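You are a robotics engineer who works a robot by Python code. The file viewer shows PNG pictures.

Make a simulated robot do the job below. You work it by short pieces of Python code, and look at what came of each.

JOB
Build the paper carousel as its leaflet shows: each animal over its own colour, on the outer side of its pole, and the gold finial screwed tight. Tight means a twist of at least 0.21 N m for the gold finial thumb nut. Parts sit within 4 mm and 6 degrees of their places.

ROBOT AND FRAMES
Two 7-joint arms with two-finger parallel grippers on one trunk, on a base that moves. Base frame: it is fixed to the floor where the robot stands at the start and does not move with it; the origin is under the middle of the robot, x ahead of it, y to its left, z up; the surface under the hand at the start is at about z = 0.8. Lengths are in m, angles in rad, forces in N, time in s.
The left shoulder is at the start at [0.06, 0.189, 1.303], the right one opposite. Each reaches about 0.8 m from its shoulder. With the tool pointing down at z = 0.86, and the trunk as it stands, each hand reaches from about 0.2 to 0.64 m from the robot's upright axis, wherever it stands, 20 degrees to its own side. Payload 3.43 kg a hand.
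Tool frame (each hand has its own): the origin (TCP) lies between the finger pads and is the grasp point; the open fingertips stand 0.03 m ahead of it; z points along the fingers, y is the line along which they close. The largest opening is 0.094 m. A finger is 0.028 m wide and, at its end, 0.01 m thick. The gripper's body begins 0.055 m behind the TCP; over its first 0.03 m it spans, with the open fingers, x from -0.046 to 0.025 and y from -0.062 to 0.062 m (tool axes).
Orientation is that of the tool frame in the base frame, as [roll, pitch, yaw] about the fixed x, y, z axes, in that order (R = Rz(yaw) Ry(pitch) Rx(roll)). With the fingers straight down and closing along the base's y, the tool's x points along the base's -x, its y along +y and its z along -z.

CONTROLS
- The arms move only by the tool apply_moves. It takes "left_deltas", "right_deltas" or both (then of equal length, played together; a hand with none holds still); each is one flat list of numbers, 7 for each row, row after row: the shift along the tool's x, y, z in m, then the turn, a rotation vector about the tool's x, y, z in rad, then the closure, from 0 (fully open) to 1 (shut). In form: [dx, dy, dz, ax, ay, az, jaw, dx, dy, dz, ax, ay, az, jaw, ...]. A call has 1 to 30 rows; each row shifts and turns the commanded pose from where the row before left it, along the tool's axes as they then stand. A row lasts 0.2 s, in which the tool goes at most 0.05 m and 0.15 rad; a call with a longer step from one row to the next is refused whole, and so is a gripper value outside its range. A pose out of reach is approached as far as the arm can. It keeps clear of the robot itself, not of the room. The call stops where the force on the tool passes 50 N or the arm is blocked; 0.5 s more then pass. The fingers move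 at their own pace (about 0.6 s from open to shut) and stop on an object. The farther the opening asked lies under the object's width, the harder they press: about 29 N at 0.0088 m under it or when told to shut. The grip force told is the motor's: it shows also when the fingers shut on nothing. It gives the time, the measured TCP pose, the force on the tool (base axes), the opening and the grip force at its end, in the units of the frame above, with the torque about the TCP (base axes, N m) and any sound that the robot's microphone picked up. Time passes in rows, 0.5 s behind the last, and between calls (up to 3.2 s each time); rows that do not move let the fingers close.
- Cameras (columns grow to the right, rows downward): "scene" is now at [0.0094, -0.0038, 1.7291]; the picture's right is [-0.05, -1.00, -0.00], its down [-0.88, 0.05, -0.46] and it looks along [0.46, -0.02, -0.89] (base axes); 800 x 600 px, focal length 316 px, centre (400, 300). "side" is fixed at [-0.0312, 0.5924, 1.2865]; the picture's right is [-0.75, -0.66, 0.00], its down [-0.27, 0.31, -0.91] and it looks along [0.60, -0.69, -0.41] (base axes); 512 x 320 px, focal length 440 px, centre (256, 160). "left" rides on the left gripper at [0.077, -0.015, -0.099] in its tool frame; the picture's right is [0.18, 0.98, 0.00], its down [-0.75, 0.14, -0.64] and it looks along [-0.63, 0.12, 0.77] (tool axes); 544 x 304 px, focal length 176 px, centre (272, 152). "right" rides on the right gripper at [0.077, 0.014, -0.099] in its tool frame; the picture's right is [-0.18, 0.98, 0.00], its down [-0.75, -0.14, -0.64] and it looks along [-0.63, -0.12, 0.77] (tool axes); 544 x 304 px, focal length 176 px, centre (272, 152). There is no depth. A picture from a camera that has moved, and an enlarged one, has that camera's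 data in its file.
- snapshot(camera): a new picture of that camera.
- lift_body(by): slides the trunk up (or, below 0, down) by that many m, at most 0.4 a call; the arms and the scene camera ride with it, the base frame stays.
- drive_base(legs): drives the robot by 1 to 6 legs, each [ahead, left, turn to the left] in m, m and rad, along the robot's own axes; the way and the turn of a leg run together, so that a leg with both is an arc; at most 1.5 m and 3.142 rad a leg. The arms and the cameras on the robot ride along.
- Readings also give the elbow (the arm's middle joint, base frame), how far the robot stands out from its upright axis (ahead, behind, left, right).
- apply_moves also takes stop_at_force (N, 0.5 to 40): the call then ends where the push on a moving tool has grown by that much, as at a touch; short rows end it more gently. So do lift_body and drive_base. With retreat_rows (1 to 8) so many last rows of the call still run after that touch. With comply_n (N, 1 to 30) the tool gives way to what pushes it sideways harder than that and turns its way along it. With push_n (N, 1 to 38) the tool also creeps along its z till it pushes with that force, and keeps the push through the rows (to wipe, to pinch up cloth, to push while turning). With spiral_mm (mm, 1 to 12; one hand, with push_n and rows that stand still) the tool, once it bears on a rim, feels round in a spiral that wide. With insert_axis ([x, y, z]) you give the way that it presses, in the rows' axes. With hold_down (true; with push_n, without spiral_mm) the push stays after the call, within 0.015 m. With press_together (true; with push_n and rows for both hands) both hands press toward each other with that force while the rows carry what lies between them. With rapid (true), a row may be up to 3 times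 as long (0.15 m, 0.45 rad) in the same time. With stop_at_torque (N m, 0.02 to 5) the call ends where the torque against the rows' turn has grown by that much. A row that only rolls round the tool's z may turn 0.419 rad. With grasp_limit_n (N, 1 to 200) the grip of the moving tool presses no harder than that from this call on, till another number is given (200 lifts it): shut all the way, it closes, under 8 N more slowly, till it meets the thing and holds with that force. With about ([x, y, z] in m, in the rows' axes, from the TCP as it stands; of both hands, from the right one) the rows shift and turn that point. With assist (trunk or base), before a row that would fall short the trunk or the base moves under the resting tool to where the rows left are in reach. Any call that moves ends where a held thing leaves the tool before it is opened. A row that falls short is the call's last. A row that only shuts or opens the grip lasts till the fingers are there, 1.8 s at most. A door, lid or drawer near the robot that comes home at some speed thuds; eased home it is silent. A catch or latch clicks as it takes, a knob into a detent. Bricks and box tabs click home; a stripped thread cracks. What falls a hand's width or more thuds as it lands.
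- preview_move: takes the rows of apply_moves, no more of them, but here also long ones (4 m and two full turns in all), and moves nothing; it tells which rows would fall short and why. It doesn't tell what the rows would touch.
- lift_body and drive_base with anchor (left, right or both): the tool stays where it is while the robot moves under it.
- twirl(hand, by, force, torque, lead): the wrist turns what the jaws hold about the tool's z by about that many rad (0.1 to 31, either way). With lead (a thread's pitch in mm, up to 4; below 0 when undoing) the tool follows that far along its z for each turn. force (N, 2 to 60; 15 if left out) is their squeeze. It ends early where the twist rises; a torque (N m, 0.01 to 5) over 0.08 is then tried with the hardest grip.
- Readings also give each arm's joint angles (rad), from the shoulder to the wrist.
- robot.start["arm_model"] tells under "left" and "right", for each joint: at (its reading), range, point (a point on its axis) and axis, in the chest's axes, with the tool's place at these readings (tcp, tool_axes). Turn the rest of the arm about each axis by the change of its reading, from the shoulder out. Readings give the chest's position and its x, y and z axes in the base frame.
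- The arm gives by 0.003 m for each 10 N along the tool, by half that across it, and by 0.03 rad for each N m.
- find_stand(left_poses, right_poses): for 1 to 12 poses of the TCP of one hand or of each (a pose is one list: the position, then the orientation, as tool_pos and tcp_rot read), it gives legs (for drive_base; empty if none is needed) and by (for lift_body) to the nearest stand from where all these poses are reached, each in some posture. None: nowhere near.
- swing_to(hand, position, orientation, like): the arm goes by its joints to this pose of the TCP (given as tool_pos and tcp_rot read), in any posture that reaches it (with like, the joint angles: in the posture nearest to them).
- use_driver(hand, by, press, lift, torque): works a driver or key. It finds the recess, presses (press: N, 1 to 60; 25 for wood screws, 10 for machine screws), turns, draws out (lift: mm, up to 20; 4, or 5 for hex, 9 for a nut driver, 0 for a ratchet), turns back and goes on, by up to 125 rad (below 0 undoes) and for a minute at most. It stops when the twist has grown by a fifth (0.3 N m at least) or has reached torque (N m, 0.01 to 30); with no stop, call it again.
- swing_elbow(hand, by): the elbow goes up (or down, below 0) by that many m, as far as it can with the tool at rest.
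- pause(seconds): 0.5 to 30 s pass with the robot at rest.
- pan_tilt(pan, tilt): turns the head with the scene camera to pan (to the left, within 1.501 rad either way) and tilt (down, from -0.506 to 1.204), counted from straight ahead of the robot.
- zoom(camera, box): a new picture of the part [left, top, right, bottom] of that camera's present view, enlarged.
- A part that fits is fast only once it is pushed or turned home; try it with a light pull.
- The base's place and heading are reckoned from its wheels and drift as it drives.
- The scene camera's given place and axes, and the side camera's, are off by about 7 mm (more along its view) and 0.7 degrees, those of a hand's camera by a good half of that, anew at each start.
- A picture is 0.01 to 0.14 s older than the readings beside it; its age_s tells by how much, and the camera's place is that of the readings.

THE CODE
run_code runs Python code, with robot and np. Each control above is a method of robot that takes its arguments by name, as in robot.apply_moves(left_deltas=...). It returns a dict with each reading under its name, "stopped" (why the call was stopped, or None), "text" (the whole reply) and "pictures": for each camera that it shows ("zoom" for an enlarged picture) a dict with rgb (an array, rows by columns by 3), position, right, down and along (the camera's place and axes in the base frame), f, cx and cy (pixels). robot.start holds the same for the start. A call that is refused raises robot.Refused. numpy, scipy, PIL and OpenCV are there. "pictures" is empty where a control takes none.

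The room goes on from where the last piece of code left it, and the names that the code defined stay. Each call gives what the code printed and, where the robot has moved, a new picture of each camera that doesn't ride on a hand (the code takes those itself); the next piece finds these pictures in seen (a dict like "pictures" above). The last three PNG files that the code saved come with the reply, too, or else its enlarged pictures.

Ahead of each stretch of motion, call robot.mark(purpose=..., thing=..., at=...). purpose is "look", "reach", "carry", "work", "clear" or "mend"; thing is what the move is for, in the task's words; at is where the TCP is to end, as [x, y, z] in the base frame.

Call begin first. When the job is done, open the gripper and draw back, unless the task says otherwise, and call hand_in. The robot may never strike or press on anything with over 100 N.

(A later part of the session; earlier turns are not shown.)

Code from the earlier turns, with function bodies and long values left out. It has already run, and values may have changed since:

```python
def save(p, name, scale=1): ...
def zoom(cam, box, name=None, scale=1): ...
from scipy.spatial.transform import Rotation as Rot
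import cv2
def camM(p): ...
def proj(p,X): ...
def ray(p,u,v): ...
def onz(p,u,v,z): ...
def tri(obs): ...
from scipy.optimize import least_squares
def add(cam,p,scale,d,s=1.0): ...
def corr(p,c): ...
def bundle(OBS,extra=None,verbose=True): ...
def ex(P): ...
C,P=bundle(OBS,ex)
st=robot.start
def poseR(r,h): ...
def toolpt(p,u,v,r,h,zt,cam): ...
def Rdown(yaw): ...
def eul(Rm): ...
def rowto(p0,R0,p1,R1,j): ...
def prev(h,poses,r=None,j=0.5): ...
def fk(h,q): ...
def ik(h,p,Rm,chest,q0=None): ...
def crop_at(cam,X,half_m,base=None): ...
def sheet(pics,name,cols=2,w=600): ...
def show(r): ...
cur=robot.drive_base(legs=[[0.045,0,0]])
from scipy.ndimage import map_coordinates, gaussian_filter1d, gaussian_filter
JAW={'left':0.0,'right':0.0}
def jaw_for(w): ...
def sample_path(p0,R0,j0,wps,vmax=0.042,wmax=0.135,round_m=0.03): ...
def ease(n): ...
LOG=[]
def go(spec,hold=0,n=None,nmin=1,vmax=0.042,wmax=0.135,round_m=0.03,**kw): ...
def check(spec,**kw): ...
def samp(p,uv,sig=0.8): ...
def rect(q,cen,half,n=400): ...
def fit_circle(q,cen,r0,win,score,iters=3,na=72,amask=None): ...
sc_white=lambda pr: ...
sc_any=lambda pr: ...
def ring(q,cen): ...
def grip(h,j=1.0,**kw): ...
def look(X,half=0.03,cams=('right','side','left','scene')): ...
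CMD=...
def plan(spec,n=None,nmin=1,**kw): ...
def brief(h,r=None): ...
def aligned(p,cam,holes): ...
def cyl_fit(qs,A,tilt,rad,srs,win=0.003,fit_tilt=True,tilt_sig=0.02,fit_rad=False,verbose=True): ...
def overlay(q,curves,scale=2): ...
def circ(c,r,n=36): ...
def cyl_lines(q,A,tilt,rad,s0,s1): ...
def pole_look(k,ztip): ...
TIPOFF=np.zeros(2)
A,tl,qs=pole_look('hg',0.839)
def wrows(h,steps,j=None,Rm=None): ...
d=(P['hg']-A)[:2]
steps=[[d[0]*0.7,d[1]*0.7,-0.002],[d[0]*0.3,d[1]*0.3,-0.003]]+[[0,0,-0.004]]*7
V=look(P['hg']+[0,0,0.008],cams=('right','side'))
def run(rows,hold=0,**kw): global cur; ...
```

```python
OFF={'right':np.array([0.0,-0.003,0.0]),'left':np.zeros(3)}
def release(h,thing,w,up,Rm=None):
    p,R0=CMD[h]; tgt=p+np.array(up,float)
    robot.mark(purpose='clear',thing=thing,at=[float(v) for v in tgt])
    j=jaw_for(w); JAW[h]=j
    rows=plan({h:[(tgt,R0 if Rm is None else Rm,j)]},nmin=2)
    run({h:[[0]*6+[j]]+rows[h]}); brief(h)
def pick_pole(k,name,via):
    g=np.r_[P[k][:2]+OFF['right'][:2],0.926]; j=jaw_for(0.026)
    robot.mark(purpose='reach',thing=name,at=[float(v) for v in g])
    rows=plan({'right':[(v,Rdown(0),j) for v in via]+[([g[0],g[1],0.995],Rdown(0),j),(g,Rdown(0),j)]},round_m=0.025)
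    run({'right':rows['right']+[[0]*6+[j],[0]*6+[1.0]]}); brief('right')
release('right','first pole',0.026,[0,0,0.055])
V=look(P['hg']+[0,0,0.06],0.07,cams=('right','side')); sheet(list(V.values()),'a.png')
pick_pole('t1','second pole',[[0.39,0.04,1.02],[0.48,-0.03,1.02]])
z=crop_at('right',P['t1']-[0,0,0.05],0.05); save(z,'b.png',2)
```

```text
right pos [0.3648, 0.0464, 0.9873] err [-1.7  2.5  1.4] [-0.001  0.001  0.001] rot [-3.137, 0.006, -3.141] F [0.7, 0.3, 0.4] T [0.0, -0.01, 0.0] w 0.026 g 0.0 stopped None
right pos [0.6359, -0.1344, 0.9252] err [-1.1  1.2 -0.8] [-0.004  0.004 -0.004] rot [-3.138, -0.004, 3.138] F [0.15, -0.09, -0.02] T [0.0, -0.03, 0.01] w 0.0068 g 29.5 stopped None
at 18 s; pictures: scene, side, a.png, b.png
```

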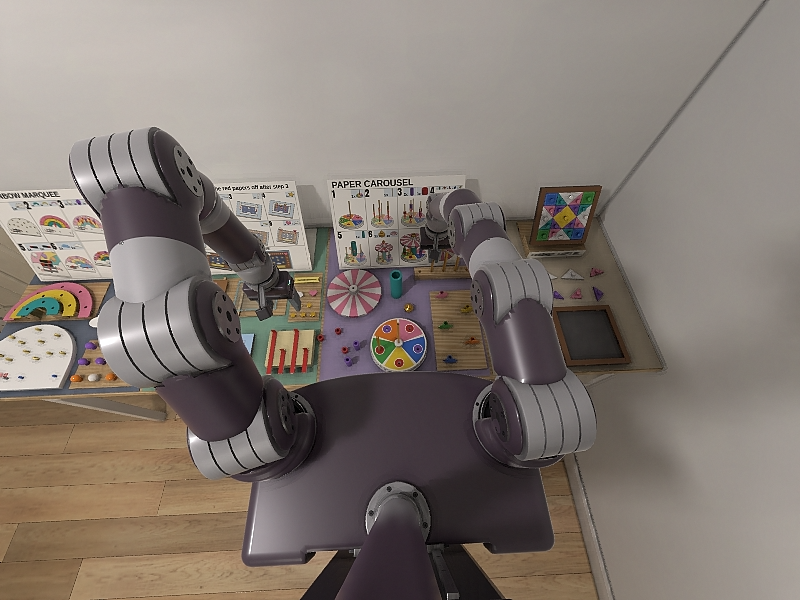

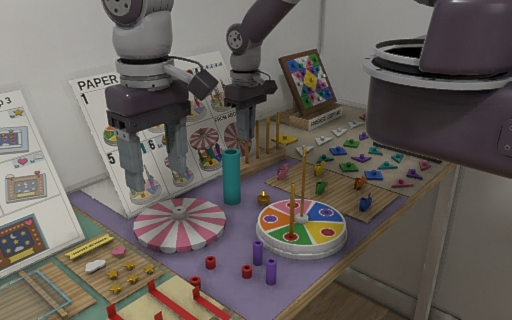

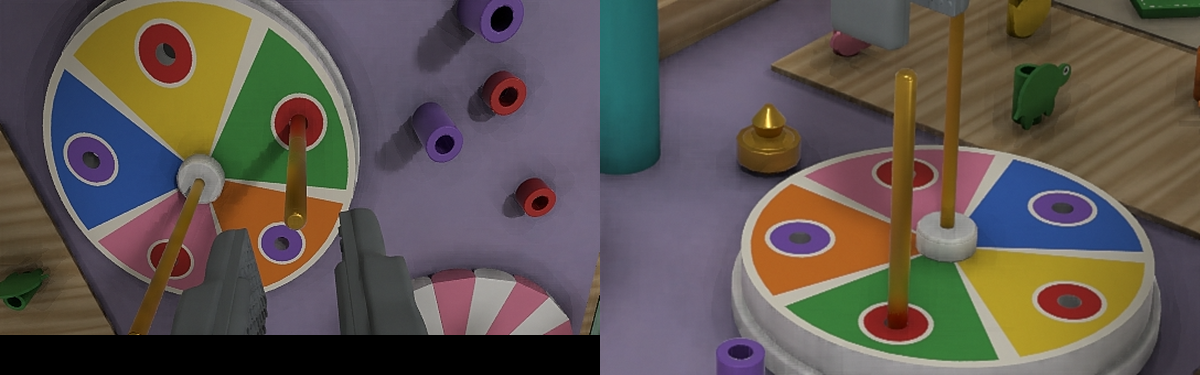

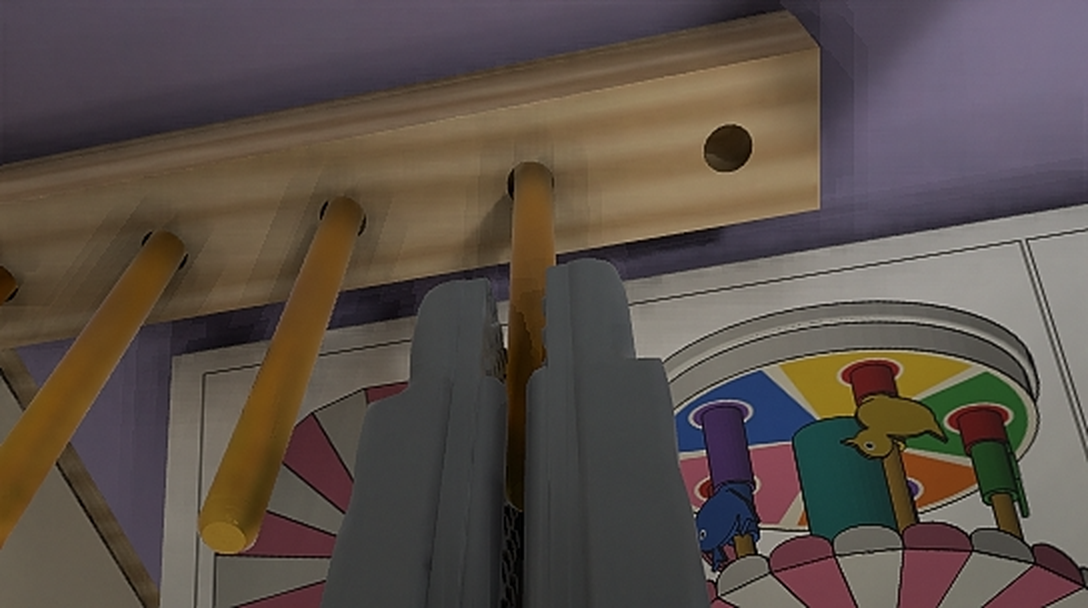

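```python
TIPOFF=np.array([-0.0005,0.003])
def carry_pole(k,name,via):
    p,_=CMD['right']; g=np.r_[P[k][:2]+OFF['right'][:2]+[0.001,0],0.954]
    robot.mark(purpose='carry',thing=name,at=[float(g[0]),float(g[1]),0.931])
    go({'right':[([p[0],p[1],0.992],Rdown(0),1.0)]+[(v,Rdown(0),1.0) for v in via]+[([g[0],g[1],0.98],Rdown(0),1.0),(g,Rdown(0),1.0)]},round_m=0.02)
    return pole_look(k,cur['right_tool_pos'][2]-0.119)
A,tl,qs=carry_pole('hy','second pole',[[0.35,-0.075,0.988]])
```

```text
right pos [0.3217, -0.0121, 0.9552] err [-2.4  0.2  1.2] [-0.002  0.004 -0.004] rot [-3.14, -0.004, 3.138] F [-1.3, 0.4, -0.3] T [0.01, 0.04, 0.0] w 0.0068 g 29.0 stopped None
right shift [0.49 1.53 0.  ]
side shift [ 0.35 -0.27  0.  ]
scene shift [0.27 0.18 0.  ]
  inliers [57, 62, 48] resid [-0.1, 0.03, 0.14] rad 3.97
tip-hole mm [ 0.57 -0.33] tilt [ 0.01   -0.0071] tool tilt [0.004  0.0016] tip - tool axis [2.48 2.64]
at 20 s; pictures: scene, side, a.png
```

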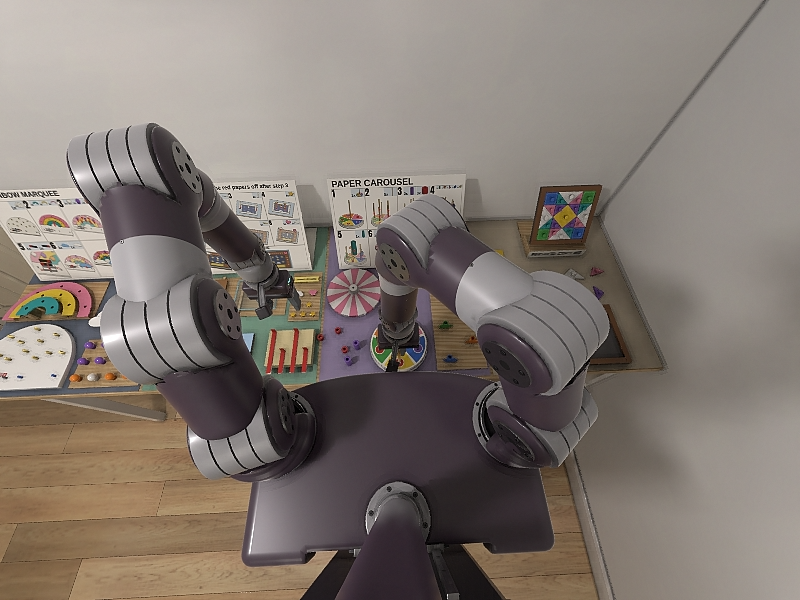

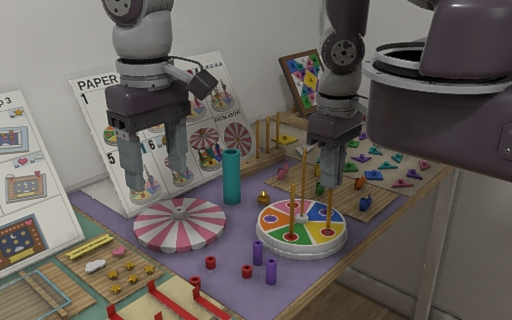

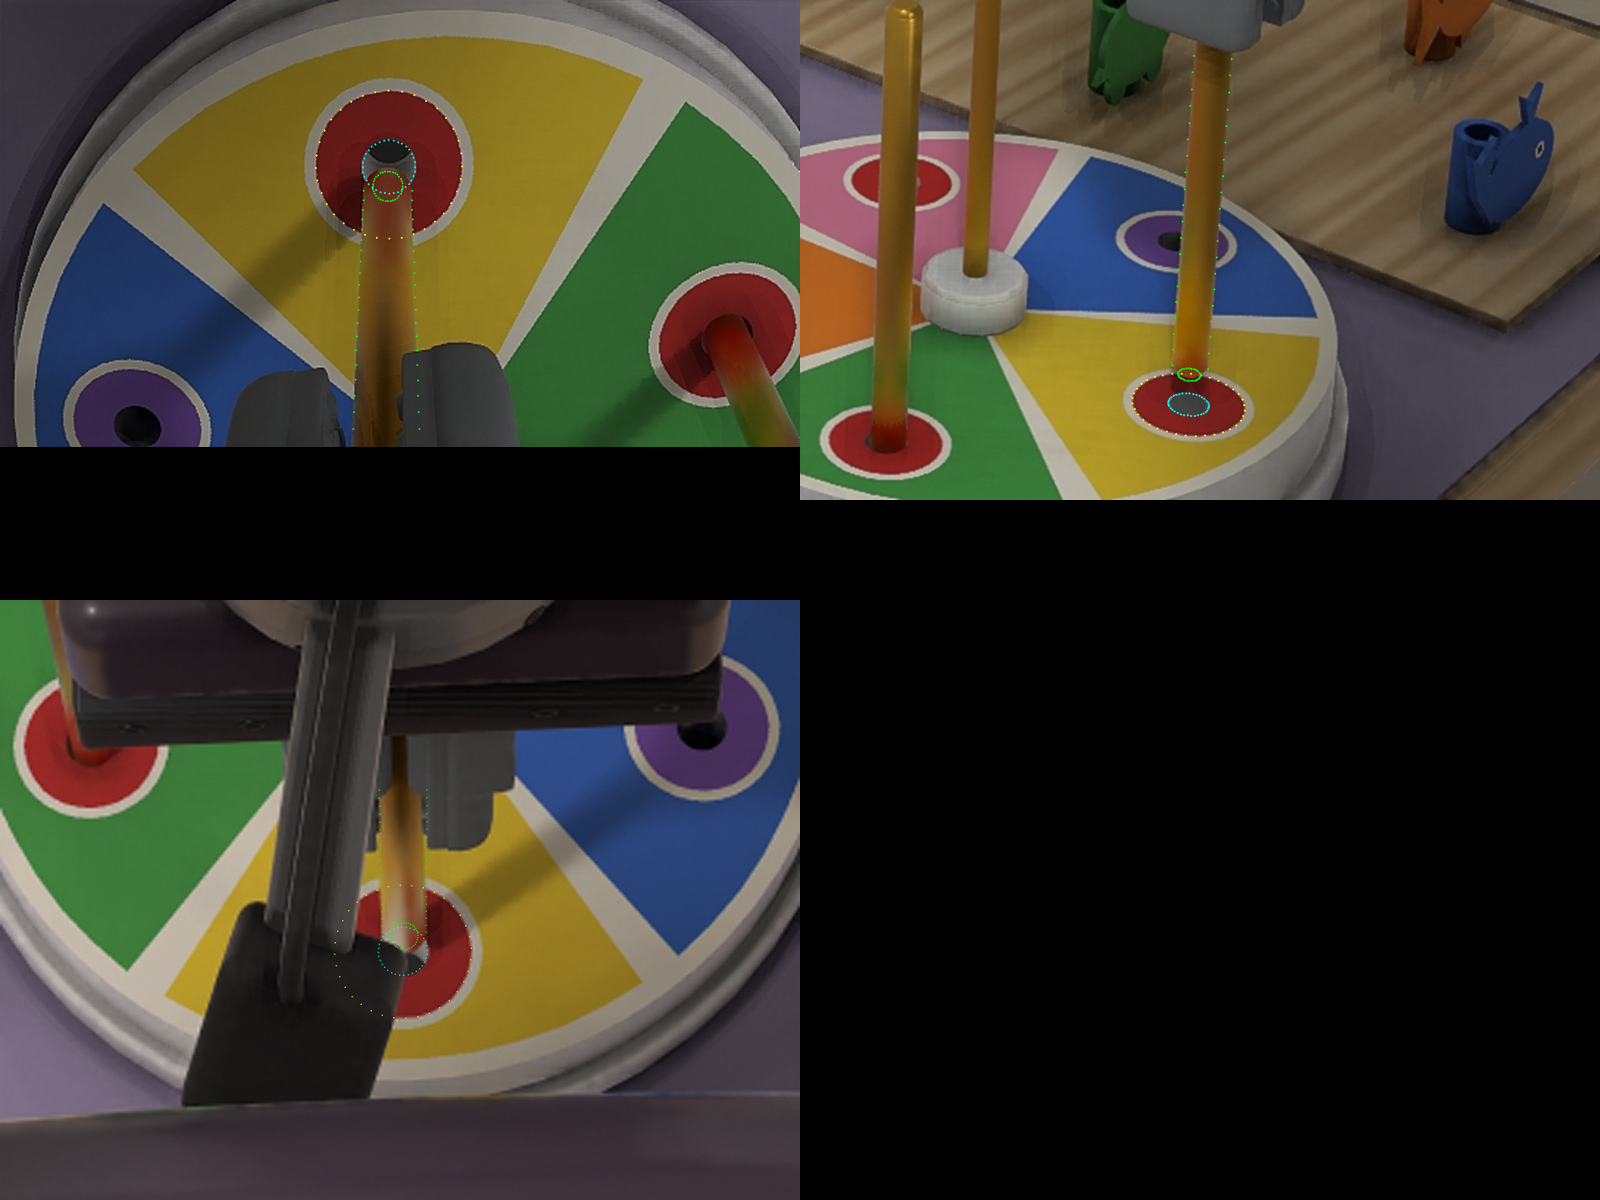

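```python
def insert_pole(k,A):
    d=(P[k]-A)[:2]; n=int(np.ceil((cur['right_tool_pos'][2]-0.004-0.9245)/0.004))
    steps=[[d[0],d[1],-0.002],[0,0,-0.002]]+[[0,0,-0.004]]*n
    run({'right':wrows('right',steps)},stop_at_force=7); brief('right')
insert_pole('hy',A)
V=look(P['hy']+[0,0,0.008],cams=('right','side')); sheet(list(V.values()),'a.png')
```

```text
right pos [0.3218, -0.0115, 0.9316] err [-1.8  0.5  0. ] [-0.004  0.004 -0.004] rot [-3.138, -0.004, 3.138] F [-0.1, 1.1, -0.4] T [0.01, 0.01, -0.02] w 0.0068 g 28.8 stopped stopped in row 9 (right hand): the force on the tool changed by as much as was asked; the commanded pose now lies on the row's line, as far along as the tool got
   + stopped in row 9 (right hand) : the force on the tool changed by as much as was asked; the commanded pose now lies on the row's line, as far along as the tool got
at 23 s; pictures: scene, side, a.png
```

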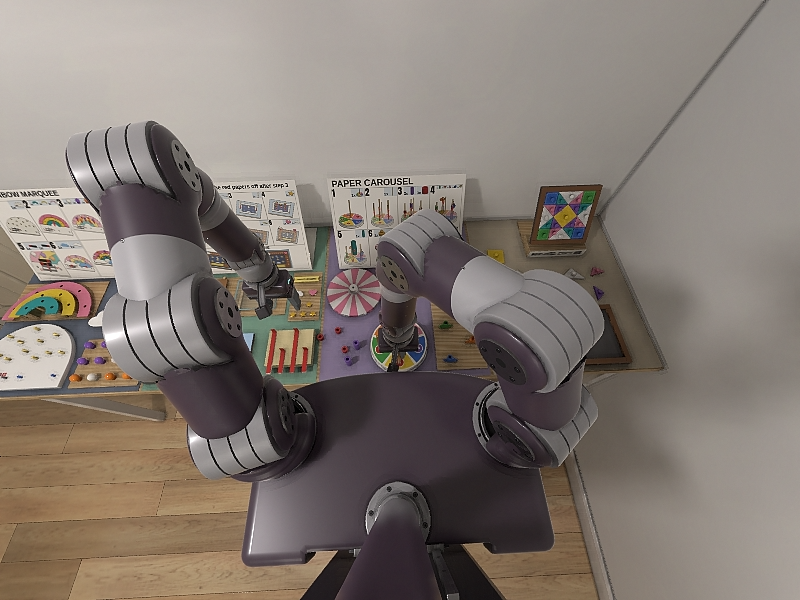

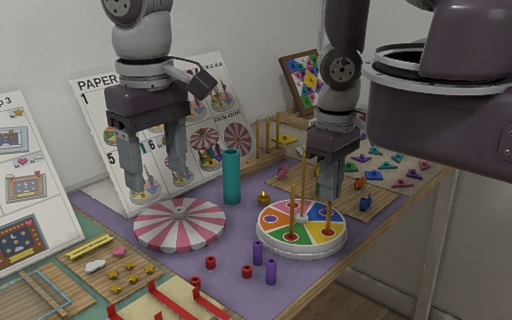

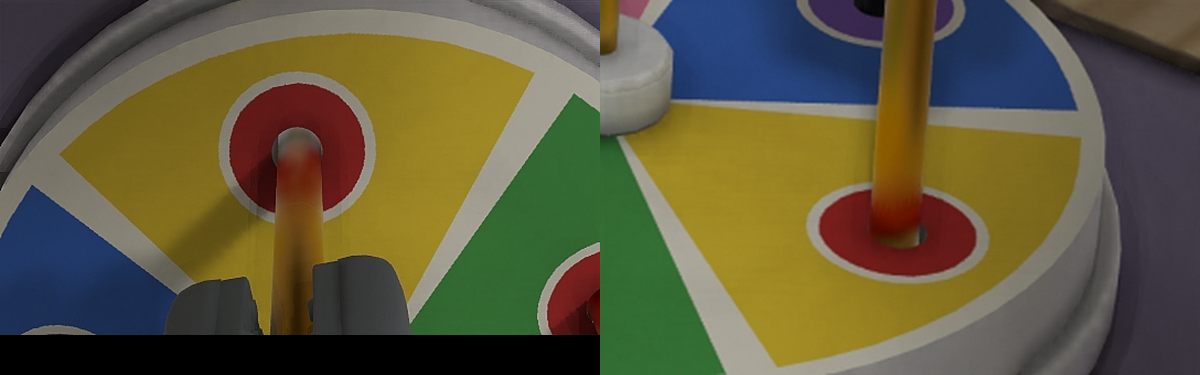

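```python
release('right','second pole',0.026,[0,0,0.055])
pick_pole('t2','third pole',[[0.335,-0.045,1.015],[0.43,-0.10,1.015]])
assert 0.005<cur['right_gripper_width']<0.009
A,tl,qs=carry_pole('ho','third pole',[[0.52,-0.075,0.99]])
```

```text
right pos [0.3213, -0.0118, 0.9848] err [-2.3  0.2 -1.8] [-0.004  0.004 -0.004] rot [-3.138, -0.004, 3.138] F [-0.3, 0.4, 0.6] T [-0.02, 0.01, 0.0] w 0.0261 g 0.0 stopped None
right pos [0.6353, -0.1749, 0.924] err [-1.5  0.4 -2. ] [-0.002 -0.006 -0.002] rot [-3.14, 0.006, 3.14] F [-0.11, -0.11, -0.06] T [-0.01, 0.0, -0.01] w 0.007 g 28.7 stopped None
right pos [0.431, 0.0205, 0.9514] err [-2.3 -0.8 -2.6] [-0.003  0.004 -0.002] rot [-3.139, -0.004, 3.14] F [-0.8, -0.3, -0.8] T [0.02, -0.02, -0.01] w 0.007 g 29.6 stopped None
right shift [0.64 1.58 0.  ]
side shift [ 0.66 -0.35  0.  ]
scene shift [0.2  0.15 0.  ]
  inliers [52, 61, 65] resid [-0.11, 0.03, 0.07] rad 3.95
tip-hole mm [-1.5  -0.94] tilt [ 0.0122 -0.0007] tool tilt [0.004  0.0026] tip - tool axis [0.27 3.18]
at 30 s; pictures: scene, side, a.png
```

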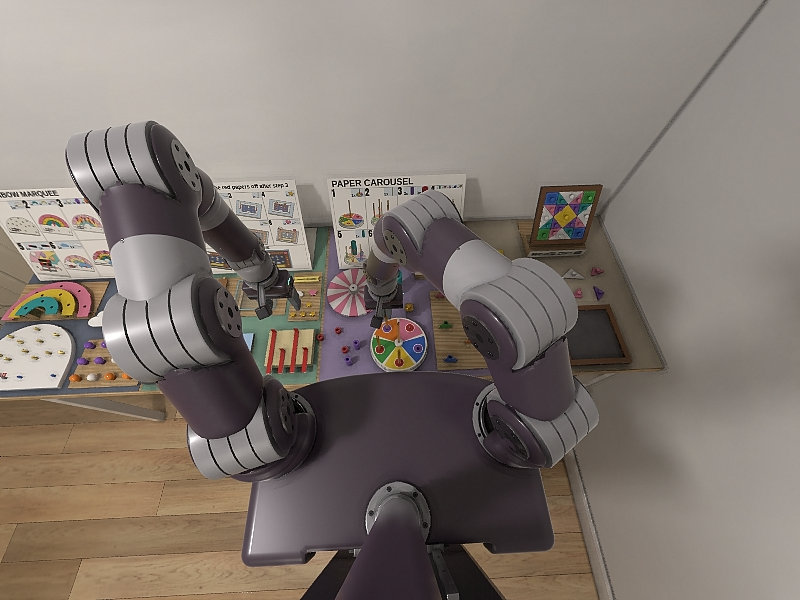

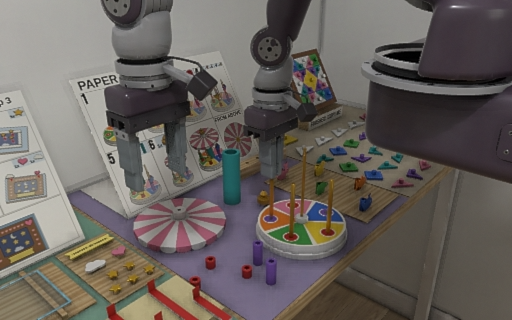

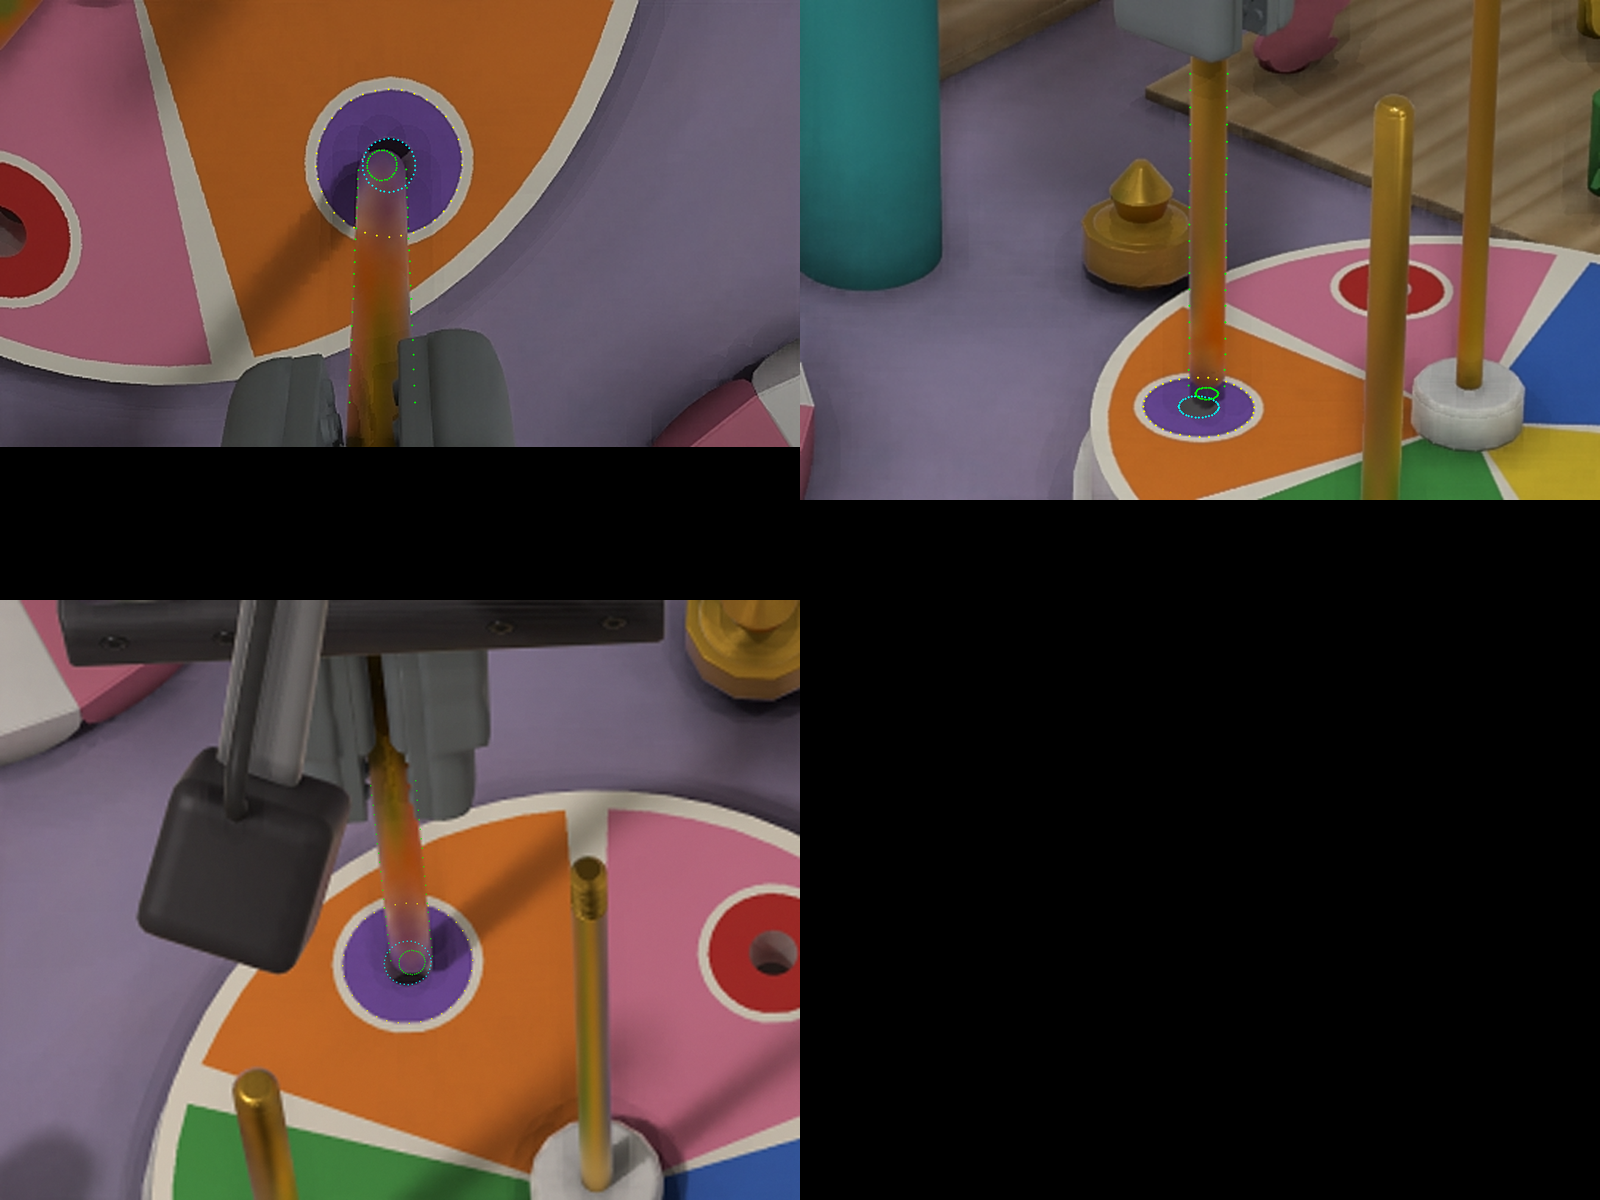

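```python
insert_pole('ho',A)
assert cur['right_tool_pos'][2]<0.9325
release('right','third pole',0.026,[0,0,0.055])
pick_pole('t3','fourth pole',[[0.47,-0.01,1.005]])
assert 0.005<cur['right_gripper_width']<0.009
A,tl,qs=carry_pole('hb','fourth pole',[[0.40,-0.10,0.988]])
```

```text
right pos [0.4323, 0.0207, 0.9291] err [-2.5 -1.6  0. ] [-0.003  0.003 -0.002] rot [-3.139, -0.003, 3.14] F [0.2, -0.7, -0.2] T [-0.05, 0.02, 0.03] w 0.007 g 28.7 stopped stopped in row 8 (right hand): the force on the tool changed by as much as was asked; the commanded pose now lies on the row's line, as far along as the tool got
   + stopped in row 8 (right hand) : the force on the tool changed by as much as was asked; the commanded pose now lies on the row's line, as far along as the tool got
right pos [0.4309, 0.0212, 0.984] err [-3.9 -1.1 -0.1] [ 0.001 -0.001 -0.001] rot [3.141, 0.001, 3.141] F [-0.3, -0.3, -0.1] T [-0.04, 0.03, 0.0] w 0.0259 g 0.0 stopped None
right pos [0.6373, -0.2163, 0.9259] err [ 0.5 -1.  -0.1] [ 0.002  0.002 -0.003] rot [3.14, -0.002, 3.139] F [-0.03, -0.12, -0.15] T [0.01, 0.02, 0.01] w 0.0068 g 28.5 stopped None
right pos [0.3653, -0.0732, 0.9542] err [ 0.6 -3.4  0.2] [ 0.002  0.004 -0.005] rot [3.14, -0.004, 3.137] F [0.0, 0.1, -0.6] T [0.05, -0.01, -0.02] w 0.0068 g 29.5 stopped None
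right shift [0.25 1.23 0.  ]
side shift [ 0.34 -0.07  0.  ]
scene shift None
  inliers [69, 43] resid [-0.0, -0.01] rad 3.98
tip-hole mm [ 1.17 -2.83] tilt [ 0.0147 -0.0055] tool tilt [ 0.004  -0.0016] tip - tool axis [-0.    3.36]
at 40 s; pictures: scene, side, a.png
```

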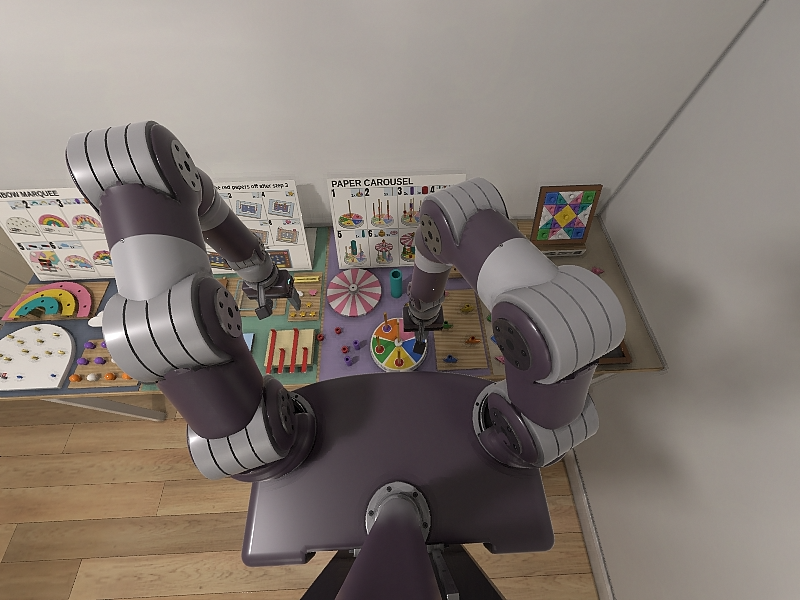

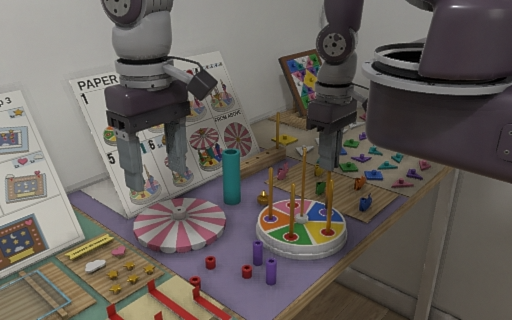

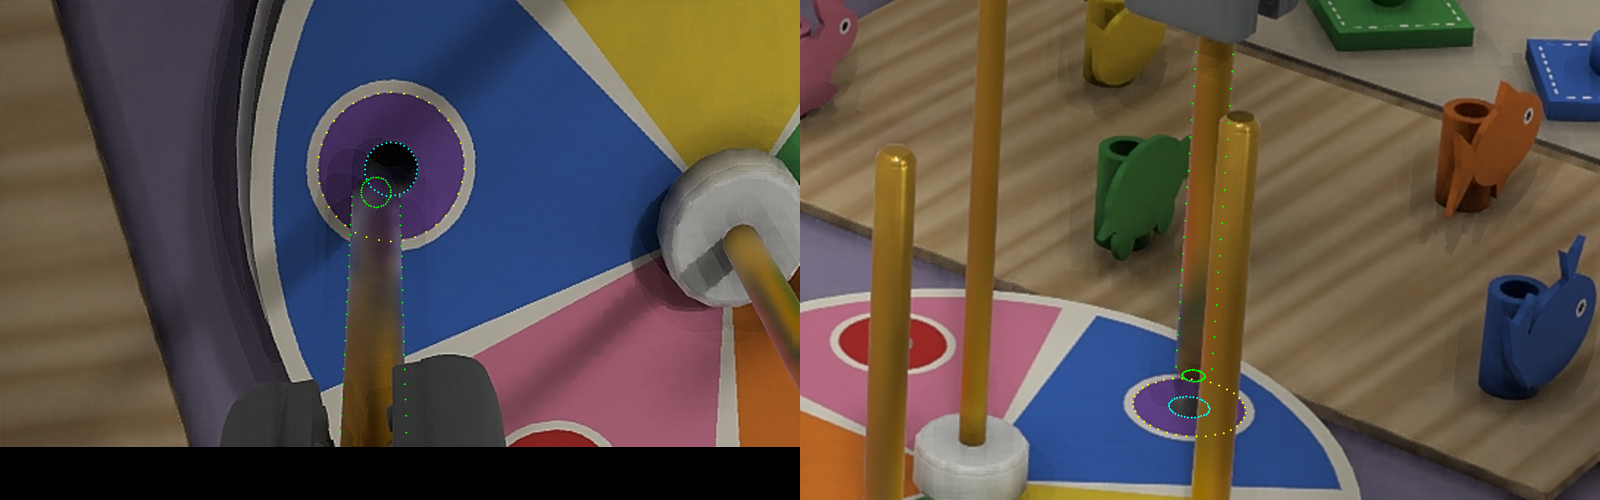

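```python
insert_pole('hb',A)
assert cur['right_tool_pos'][2]<0.9335
release('right','fourth pole',0.026,[0,0,0.055])
pick_pole('t4','fifth pole',[[0.42,-0.12,1.0]])
assert 0.005<cur['right_gripper_width']<0.009
A,tl,qs=carry_pole('hp','fifth pole',[])
```

```text
right pos [0.363, -0.0686, 0.9309] err [-0.5 -1.6  0. ] [-0.005  0.002  0.001] rot [-3.137, -0.002, -3.141] F [-0.3, -2.0, 0.5] T [-0.18, -0.03, 0.0] w 0.0068 g 28.8 stopped stopped in row 9 (right hand): the force on the tool changed by as much as was asked; the commanded pose now lies on the row's line, as far along as the tool got
   + stopped in row 9 (right hand) : the force on the tool changed by as much as was asked; the commanded pose now lies on the row's line, as far along as the tool got
right pos [0.3643, -0.0685, 0.9868] err [ 0.8 -1.5  0.9] [-0.003  0.002  0.001] rot [-3.139, -0.002, -3.141] F [0.6, 0.3, 0.0] T [0.02, -0.01, 0.0] w 0.0258 g 0.0 stopped None
right pos [0.635, -0.2558, 0.9228] err [-1.7 -0.7 -3.2] [ 0.001  0.004 -0.002] rot [3.141, -0.004, 3.14] F [0.05, -0.1, 0.22] T [0.05, 0.02, 0.02] w 0.0073 g 29.0 stopped None
right pos [0.4315, -0.0512, 0.9554] err [-0.7 -2.1  1.4] [ 0.001  0.004 -0.002] rot [3.141, -0.004, 3.14] F [-0.6, -0.4, 0.4] T [0.03, 0.01, 0.01] w 0.0073 g 28.7 stopped None
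right shift [0.69 2.52 0.  ]
side shift [ 0.65 -0.26  0.  ]
scene shift [0.42 0.43 0.  ]
  inliers [54, 37, 25] resid [0.0, 0.02, -0.03] rad 3.91
tip-hole mm [ 0.28 -0.23] tilt [ 0.0247 -0.0089] tool tilt [ 0.004  -0.0006] tip - tool axis [0.44 4.84]
at 49 s; pictures: scene, side, a.png
```

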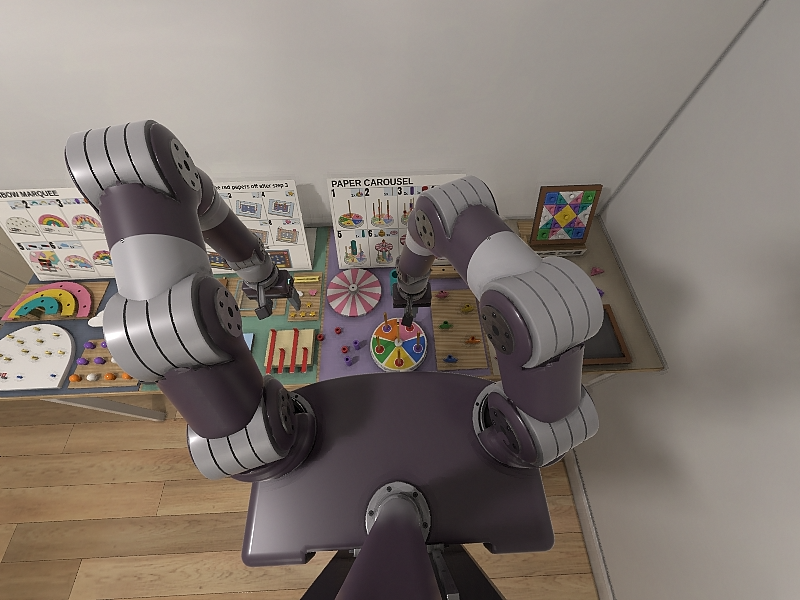

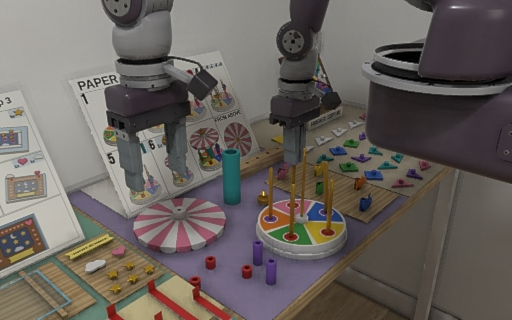

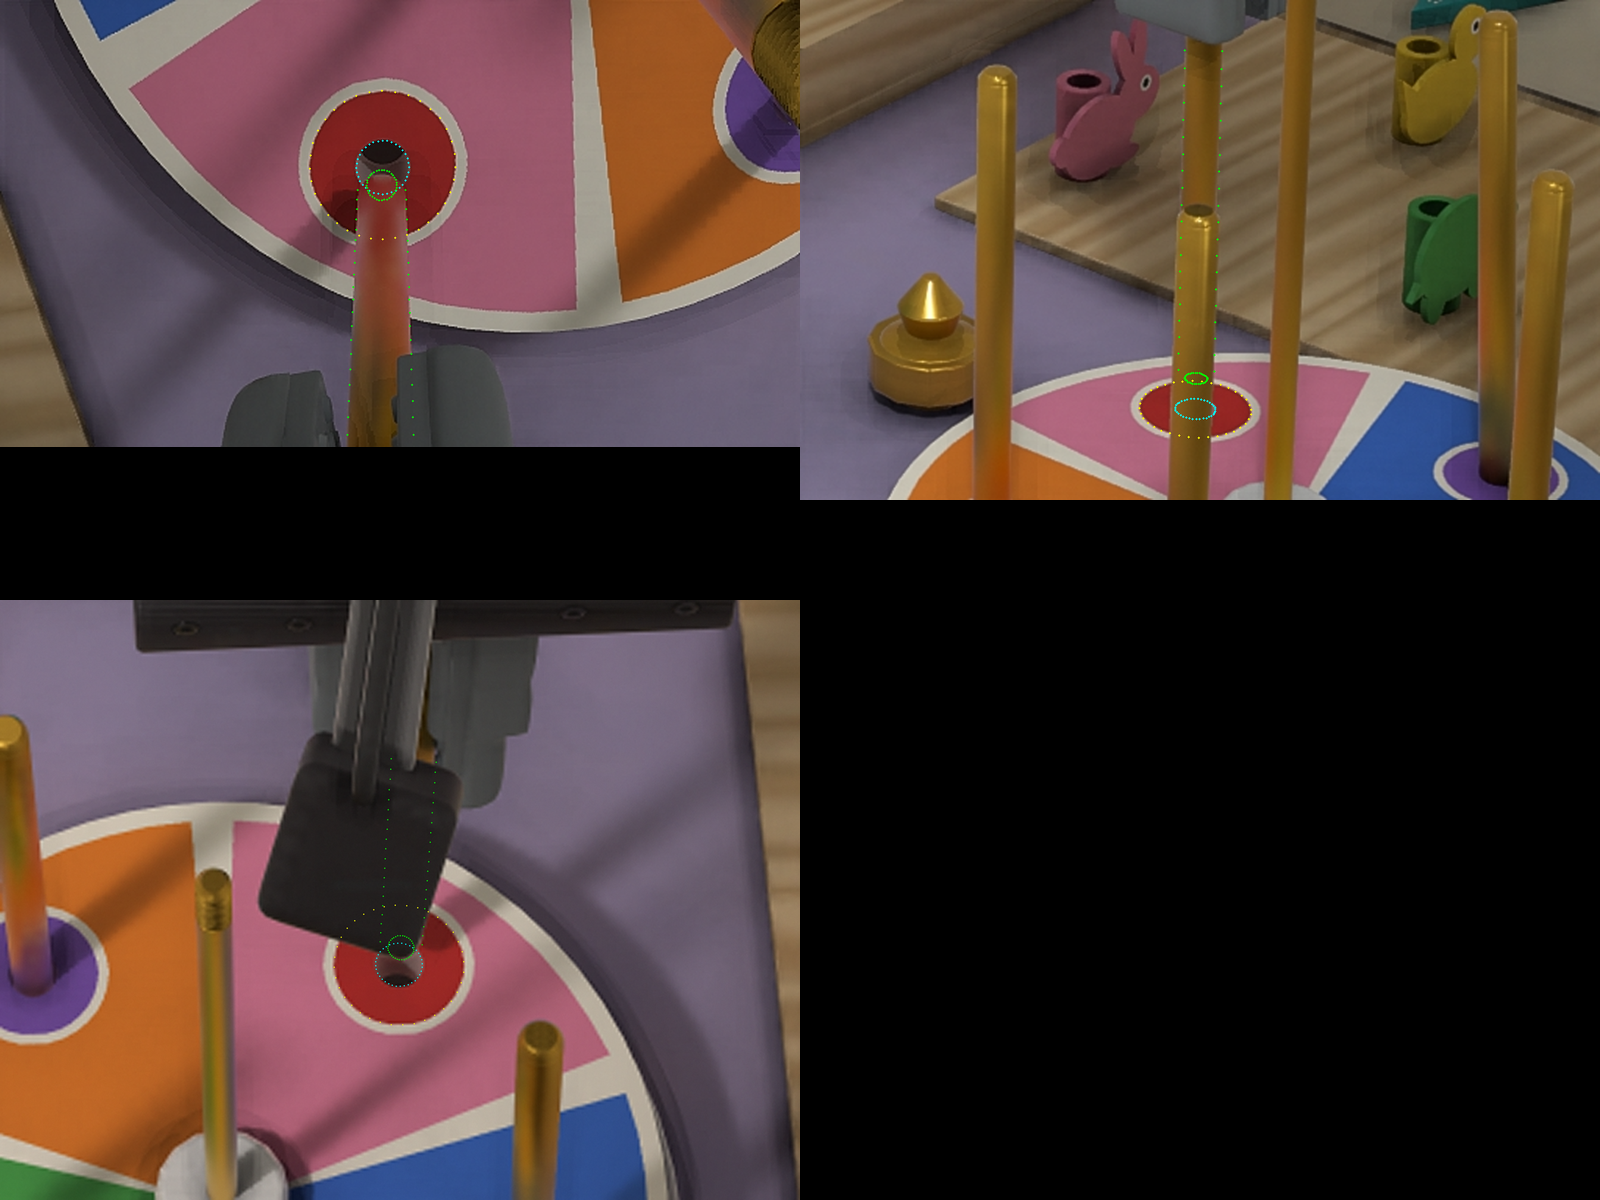

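```python
d=(P['hp']-A)[:2]
run({'right':wrows('right',[[d[0],d[1],-0.002],[0,0,-0.002]]+[[0,0,-0.004]]*7)},stop_at_force=7); brief('right')
V=look(P['hp']+[0,0,0.008],cams=('right','side')); sheet(list(V.values()),'a.png')
Lh=robot.snapshot(camera='left')['pictures']['left']; save(Lh,'b.png',2)
save(crop_at('side',np.array([0.385,0.16,0.82]),0.07),'c.png',2)
```

```text
right pos [0.4306, -0.0489, 0.9284] err [-1.3 -0.1  0. ] [ 0.001  0.006 -0.002] rot [3.141, -0.006, 3.14] F [0.9, -0.3, 0.2] T [0.02, 0.02, 0.03] w 0.0073 g 28.8 stopped stopped in row 9 (right hand): the force on the tool changed by as much as was asked; the commanded pose now lies on the row's line, as far along as the tool got
   + stopped in row 9 (right hand) : the force on the tool changed by as much as was asked; the commanded pose now lies on the row's line, as far along as the tool got
at 52 s; pictures: scene, side, a.png, b.png, c.png
```

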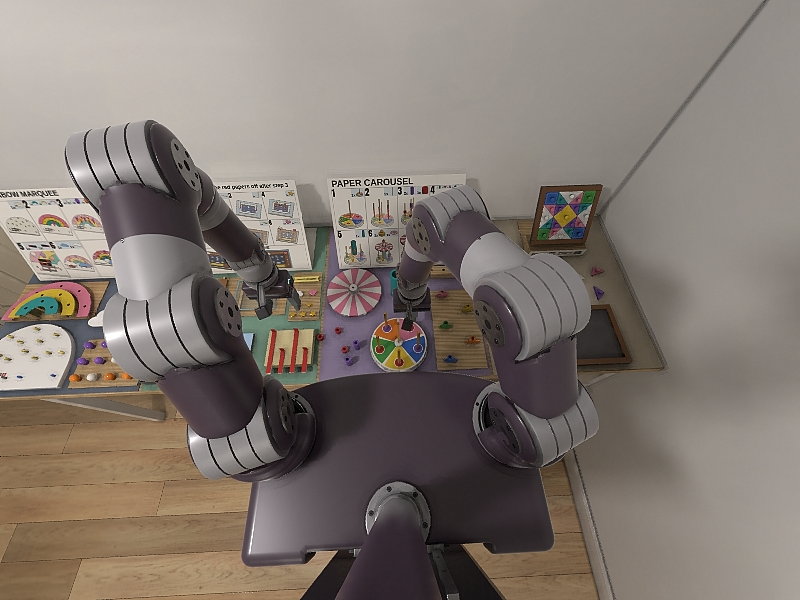

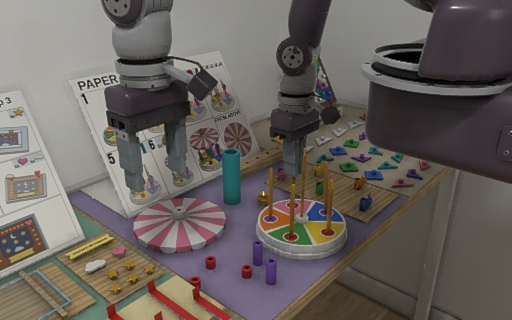

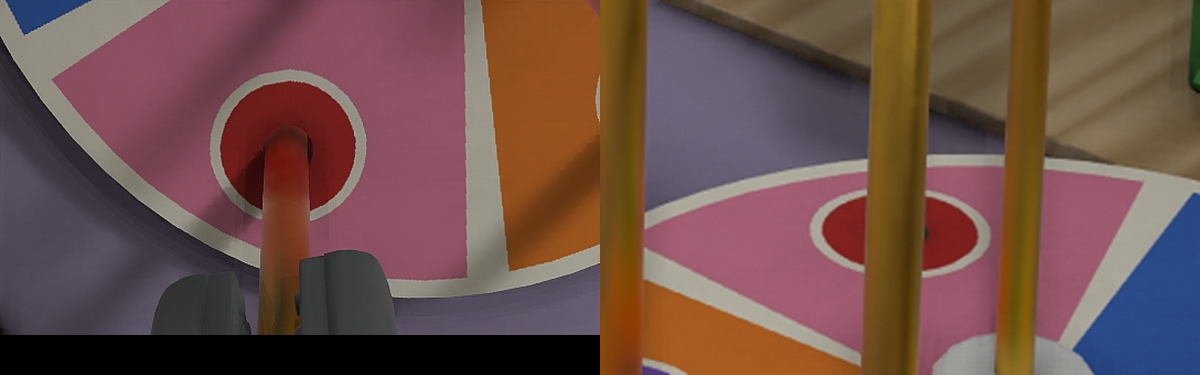

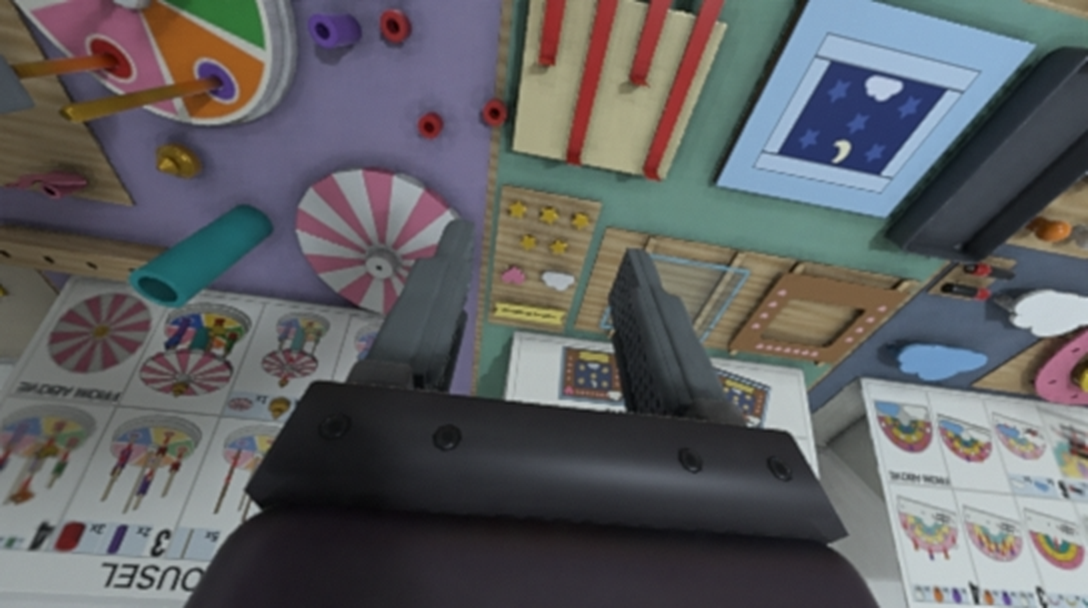

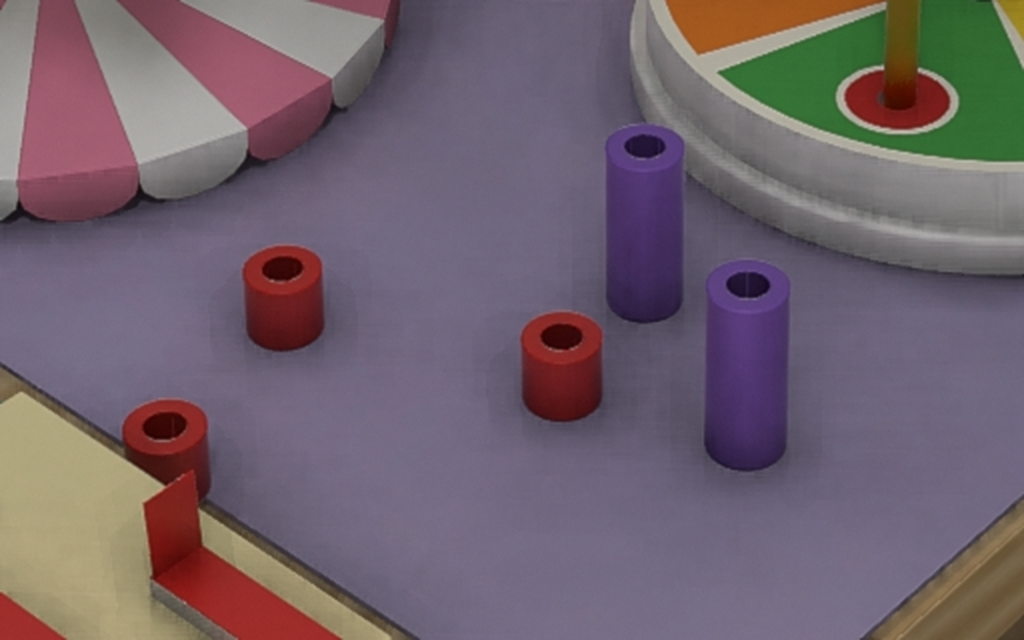

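```python
B1=crop_at('scene',np.array([0.40,0.22,0.81]),0.06); save(B1,'a.png',1.5)
B2=crop_at('left',np.array([0.42,0.22,0.81]),0.05); save(B2,'b.png',2)
B3=crop_at('side',np.array([0.40,0.25,0.81]),0.06); save(B3,'c.png',2)
```

```text
at 52 s; pictures: a.png, b.png, c.png
```

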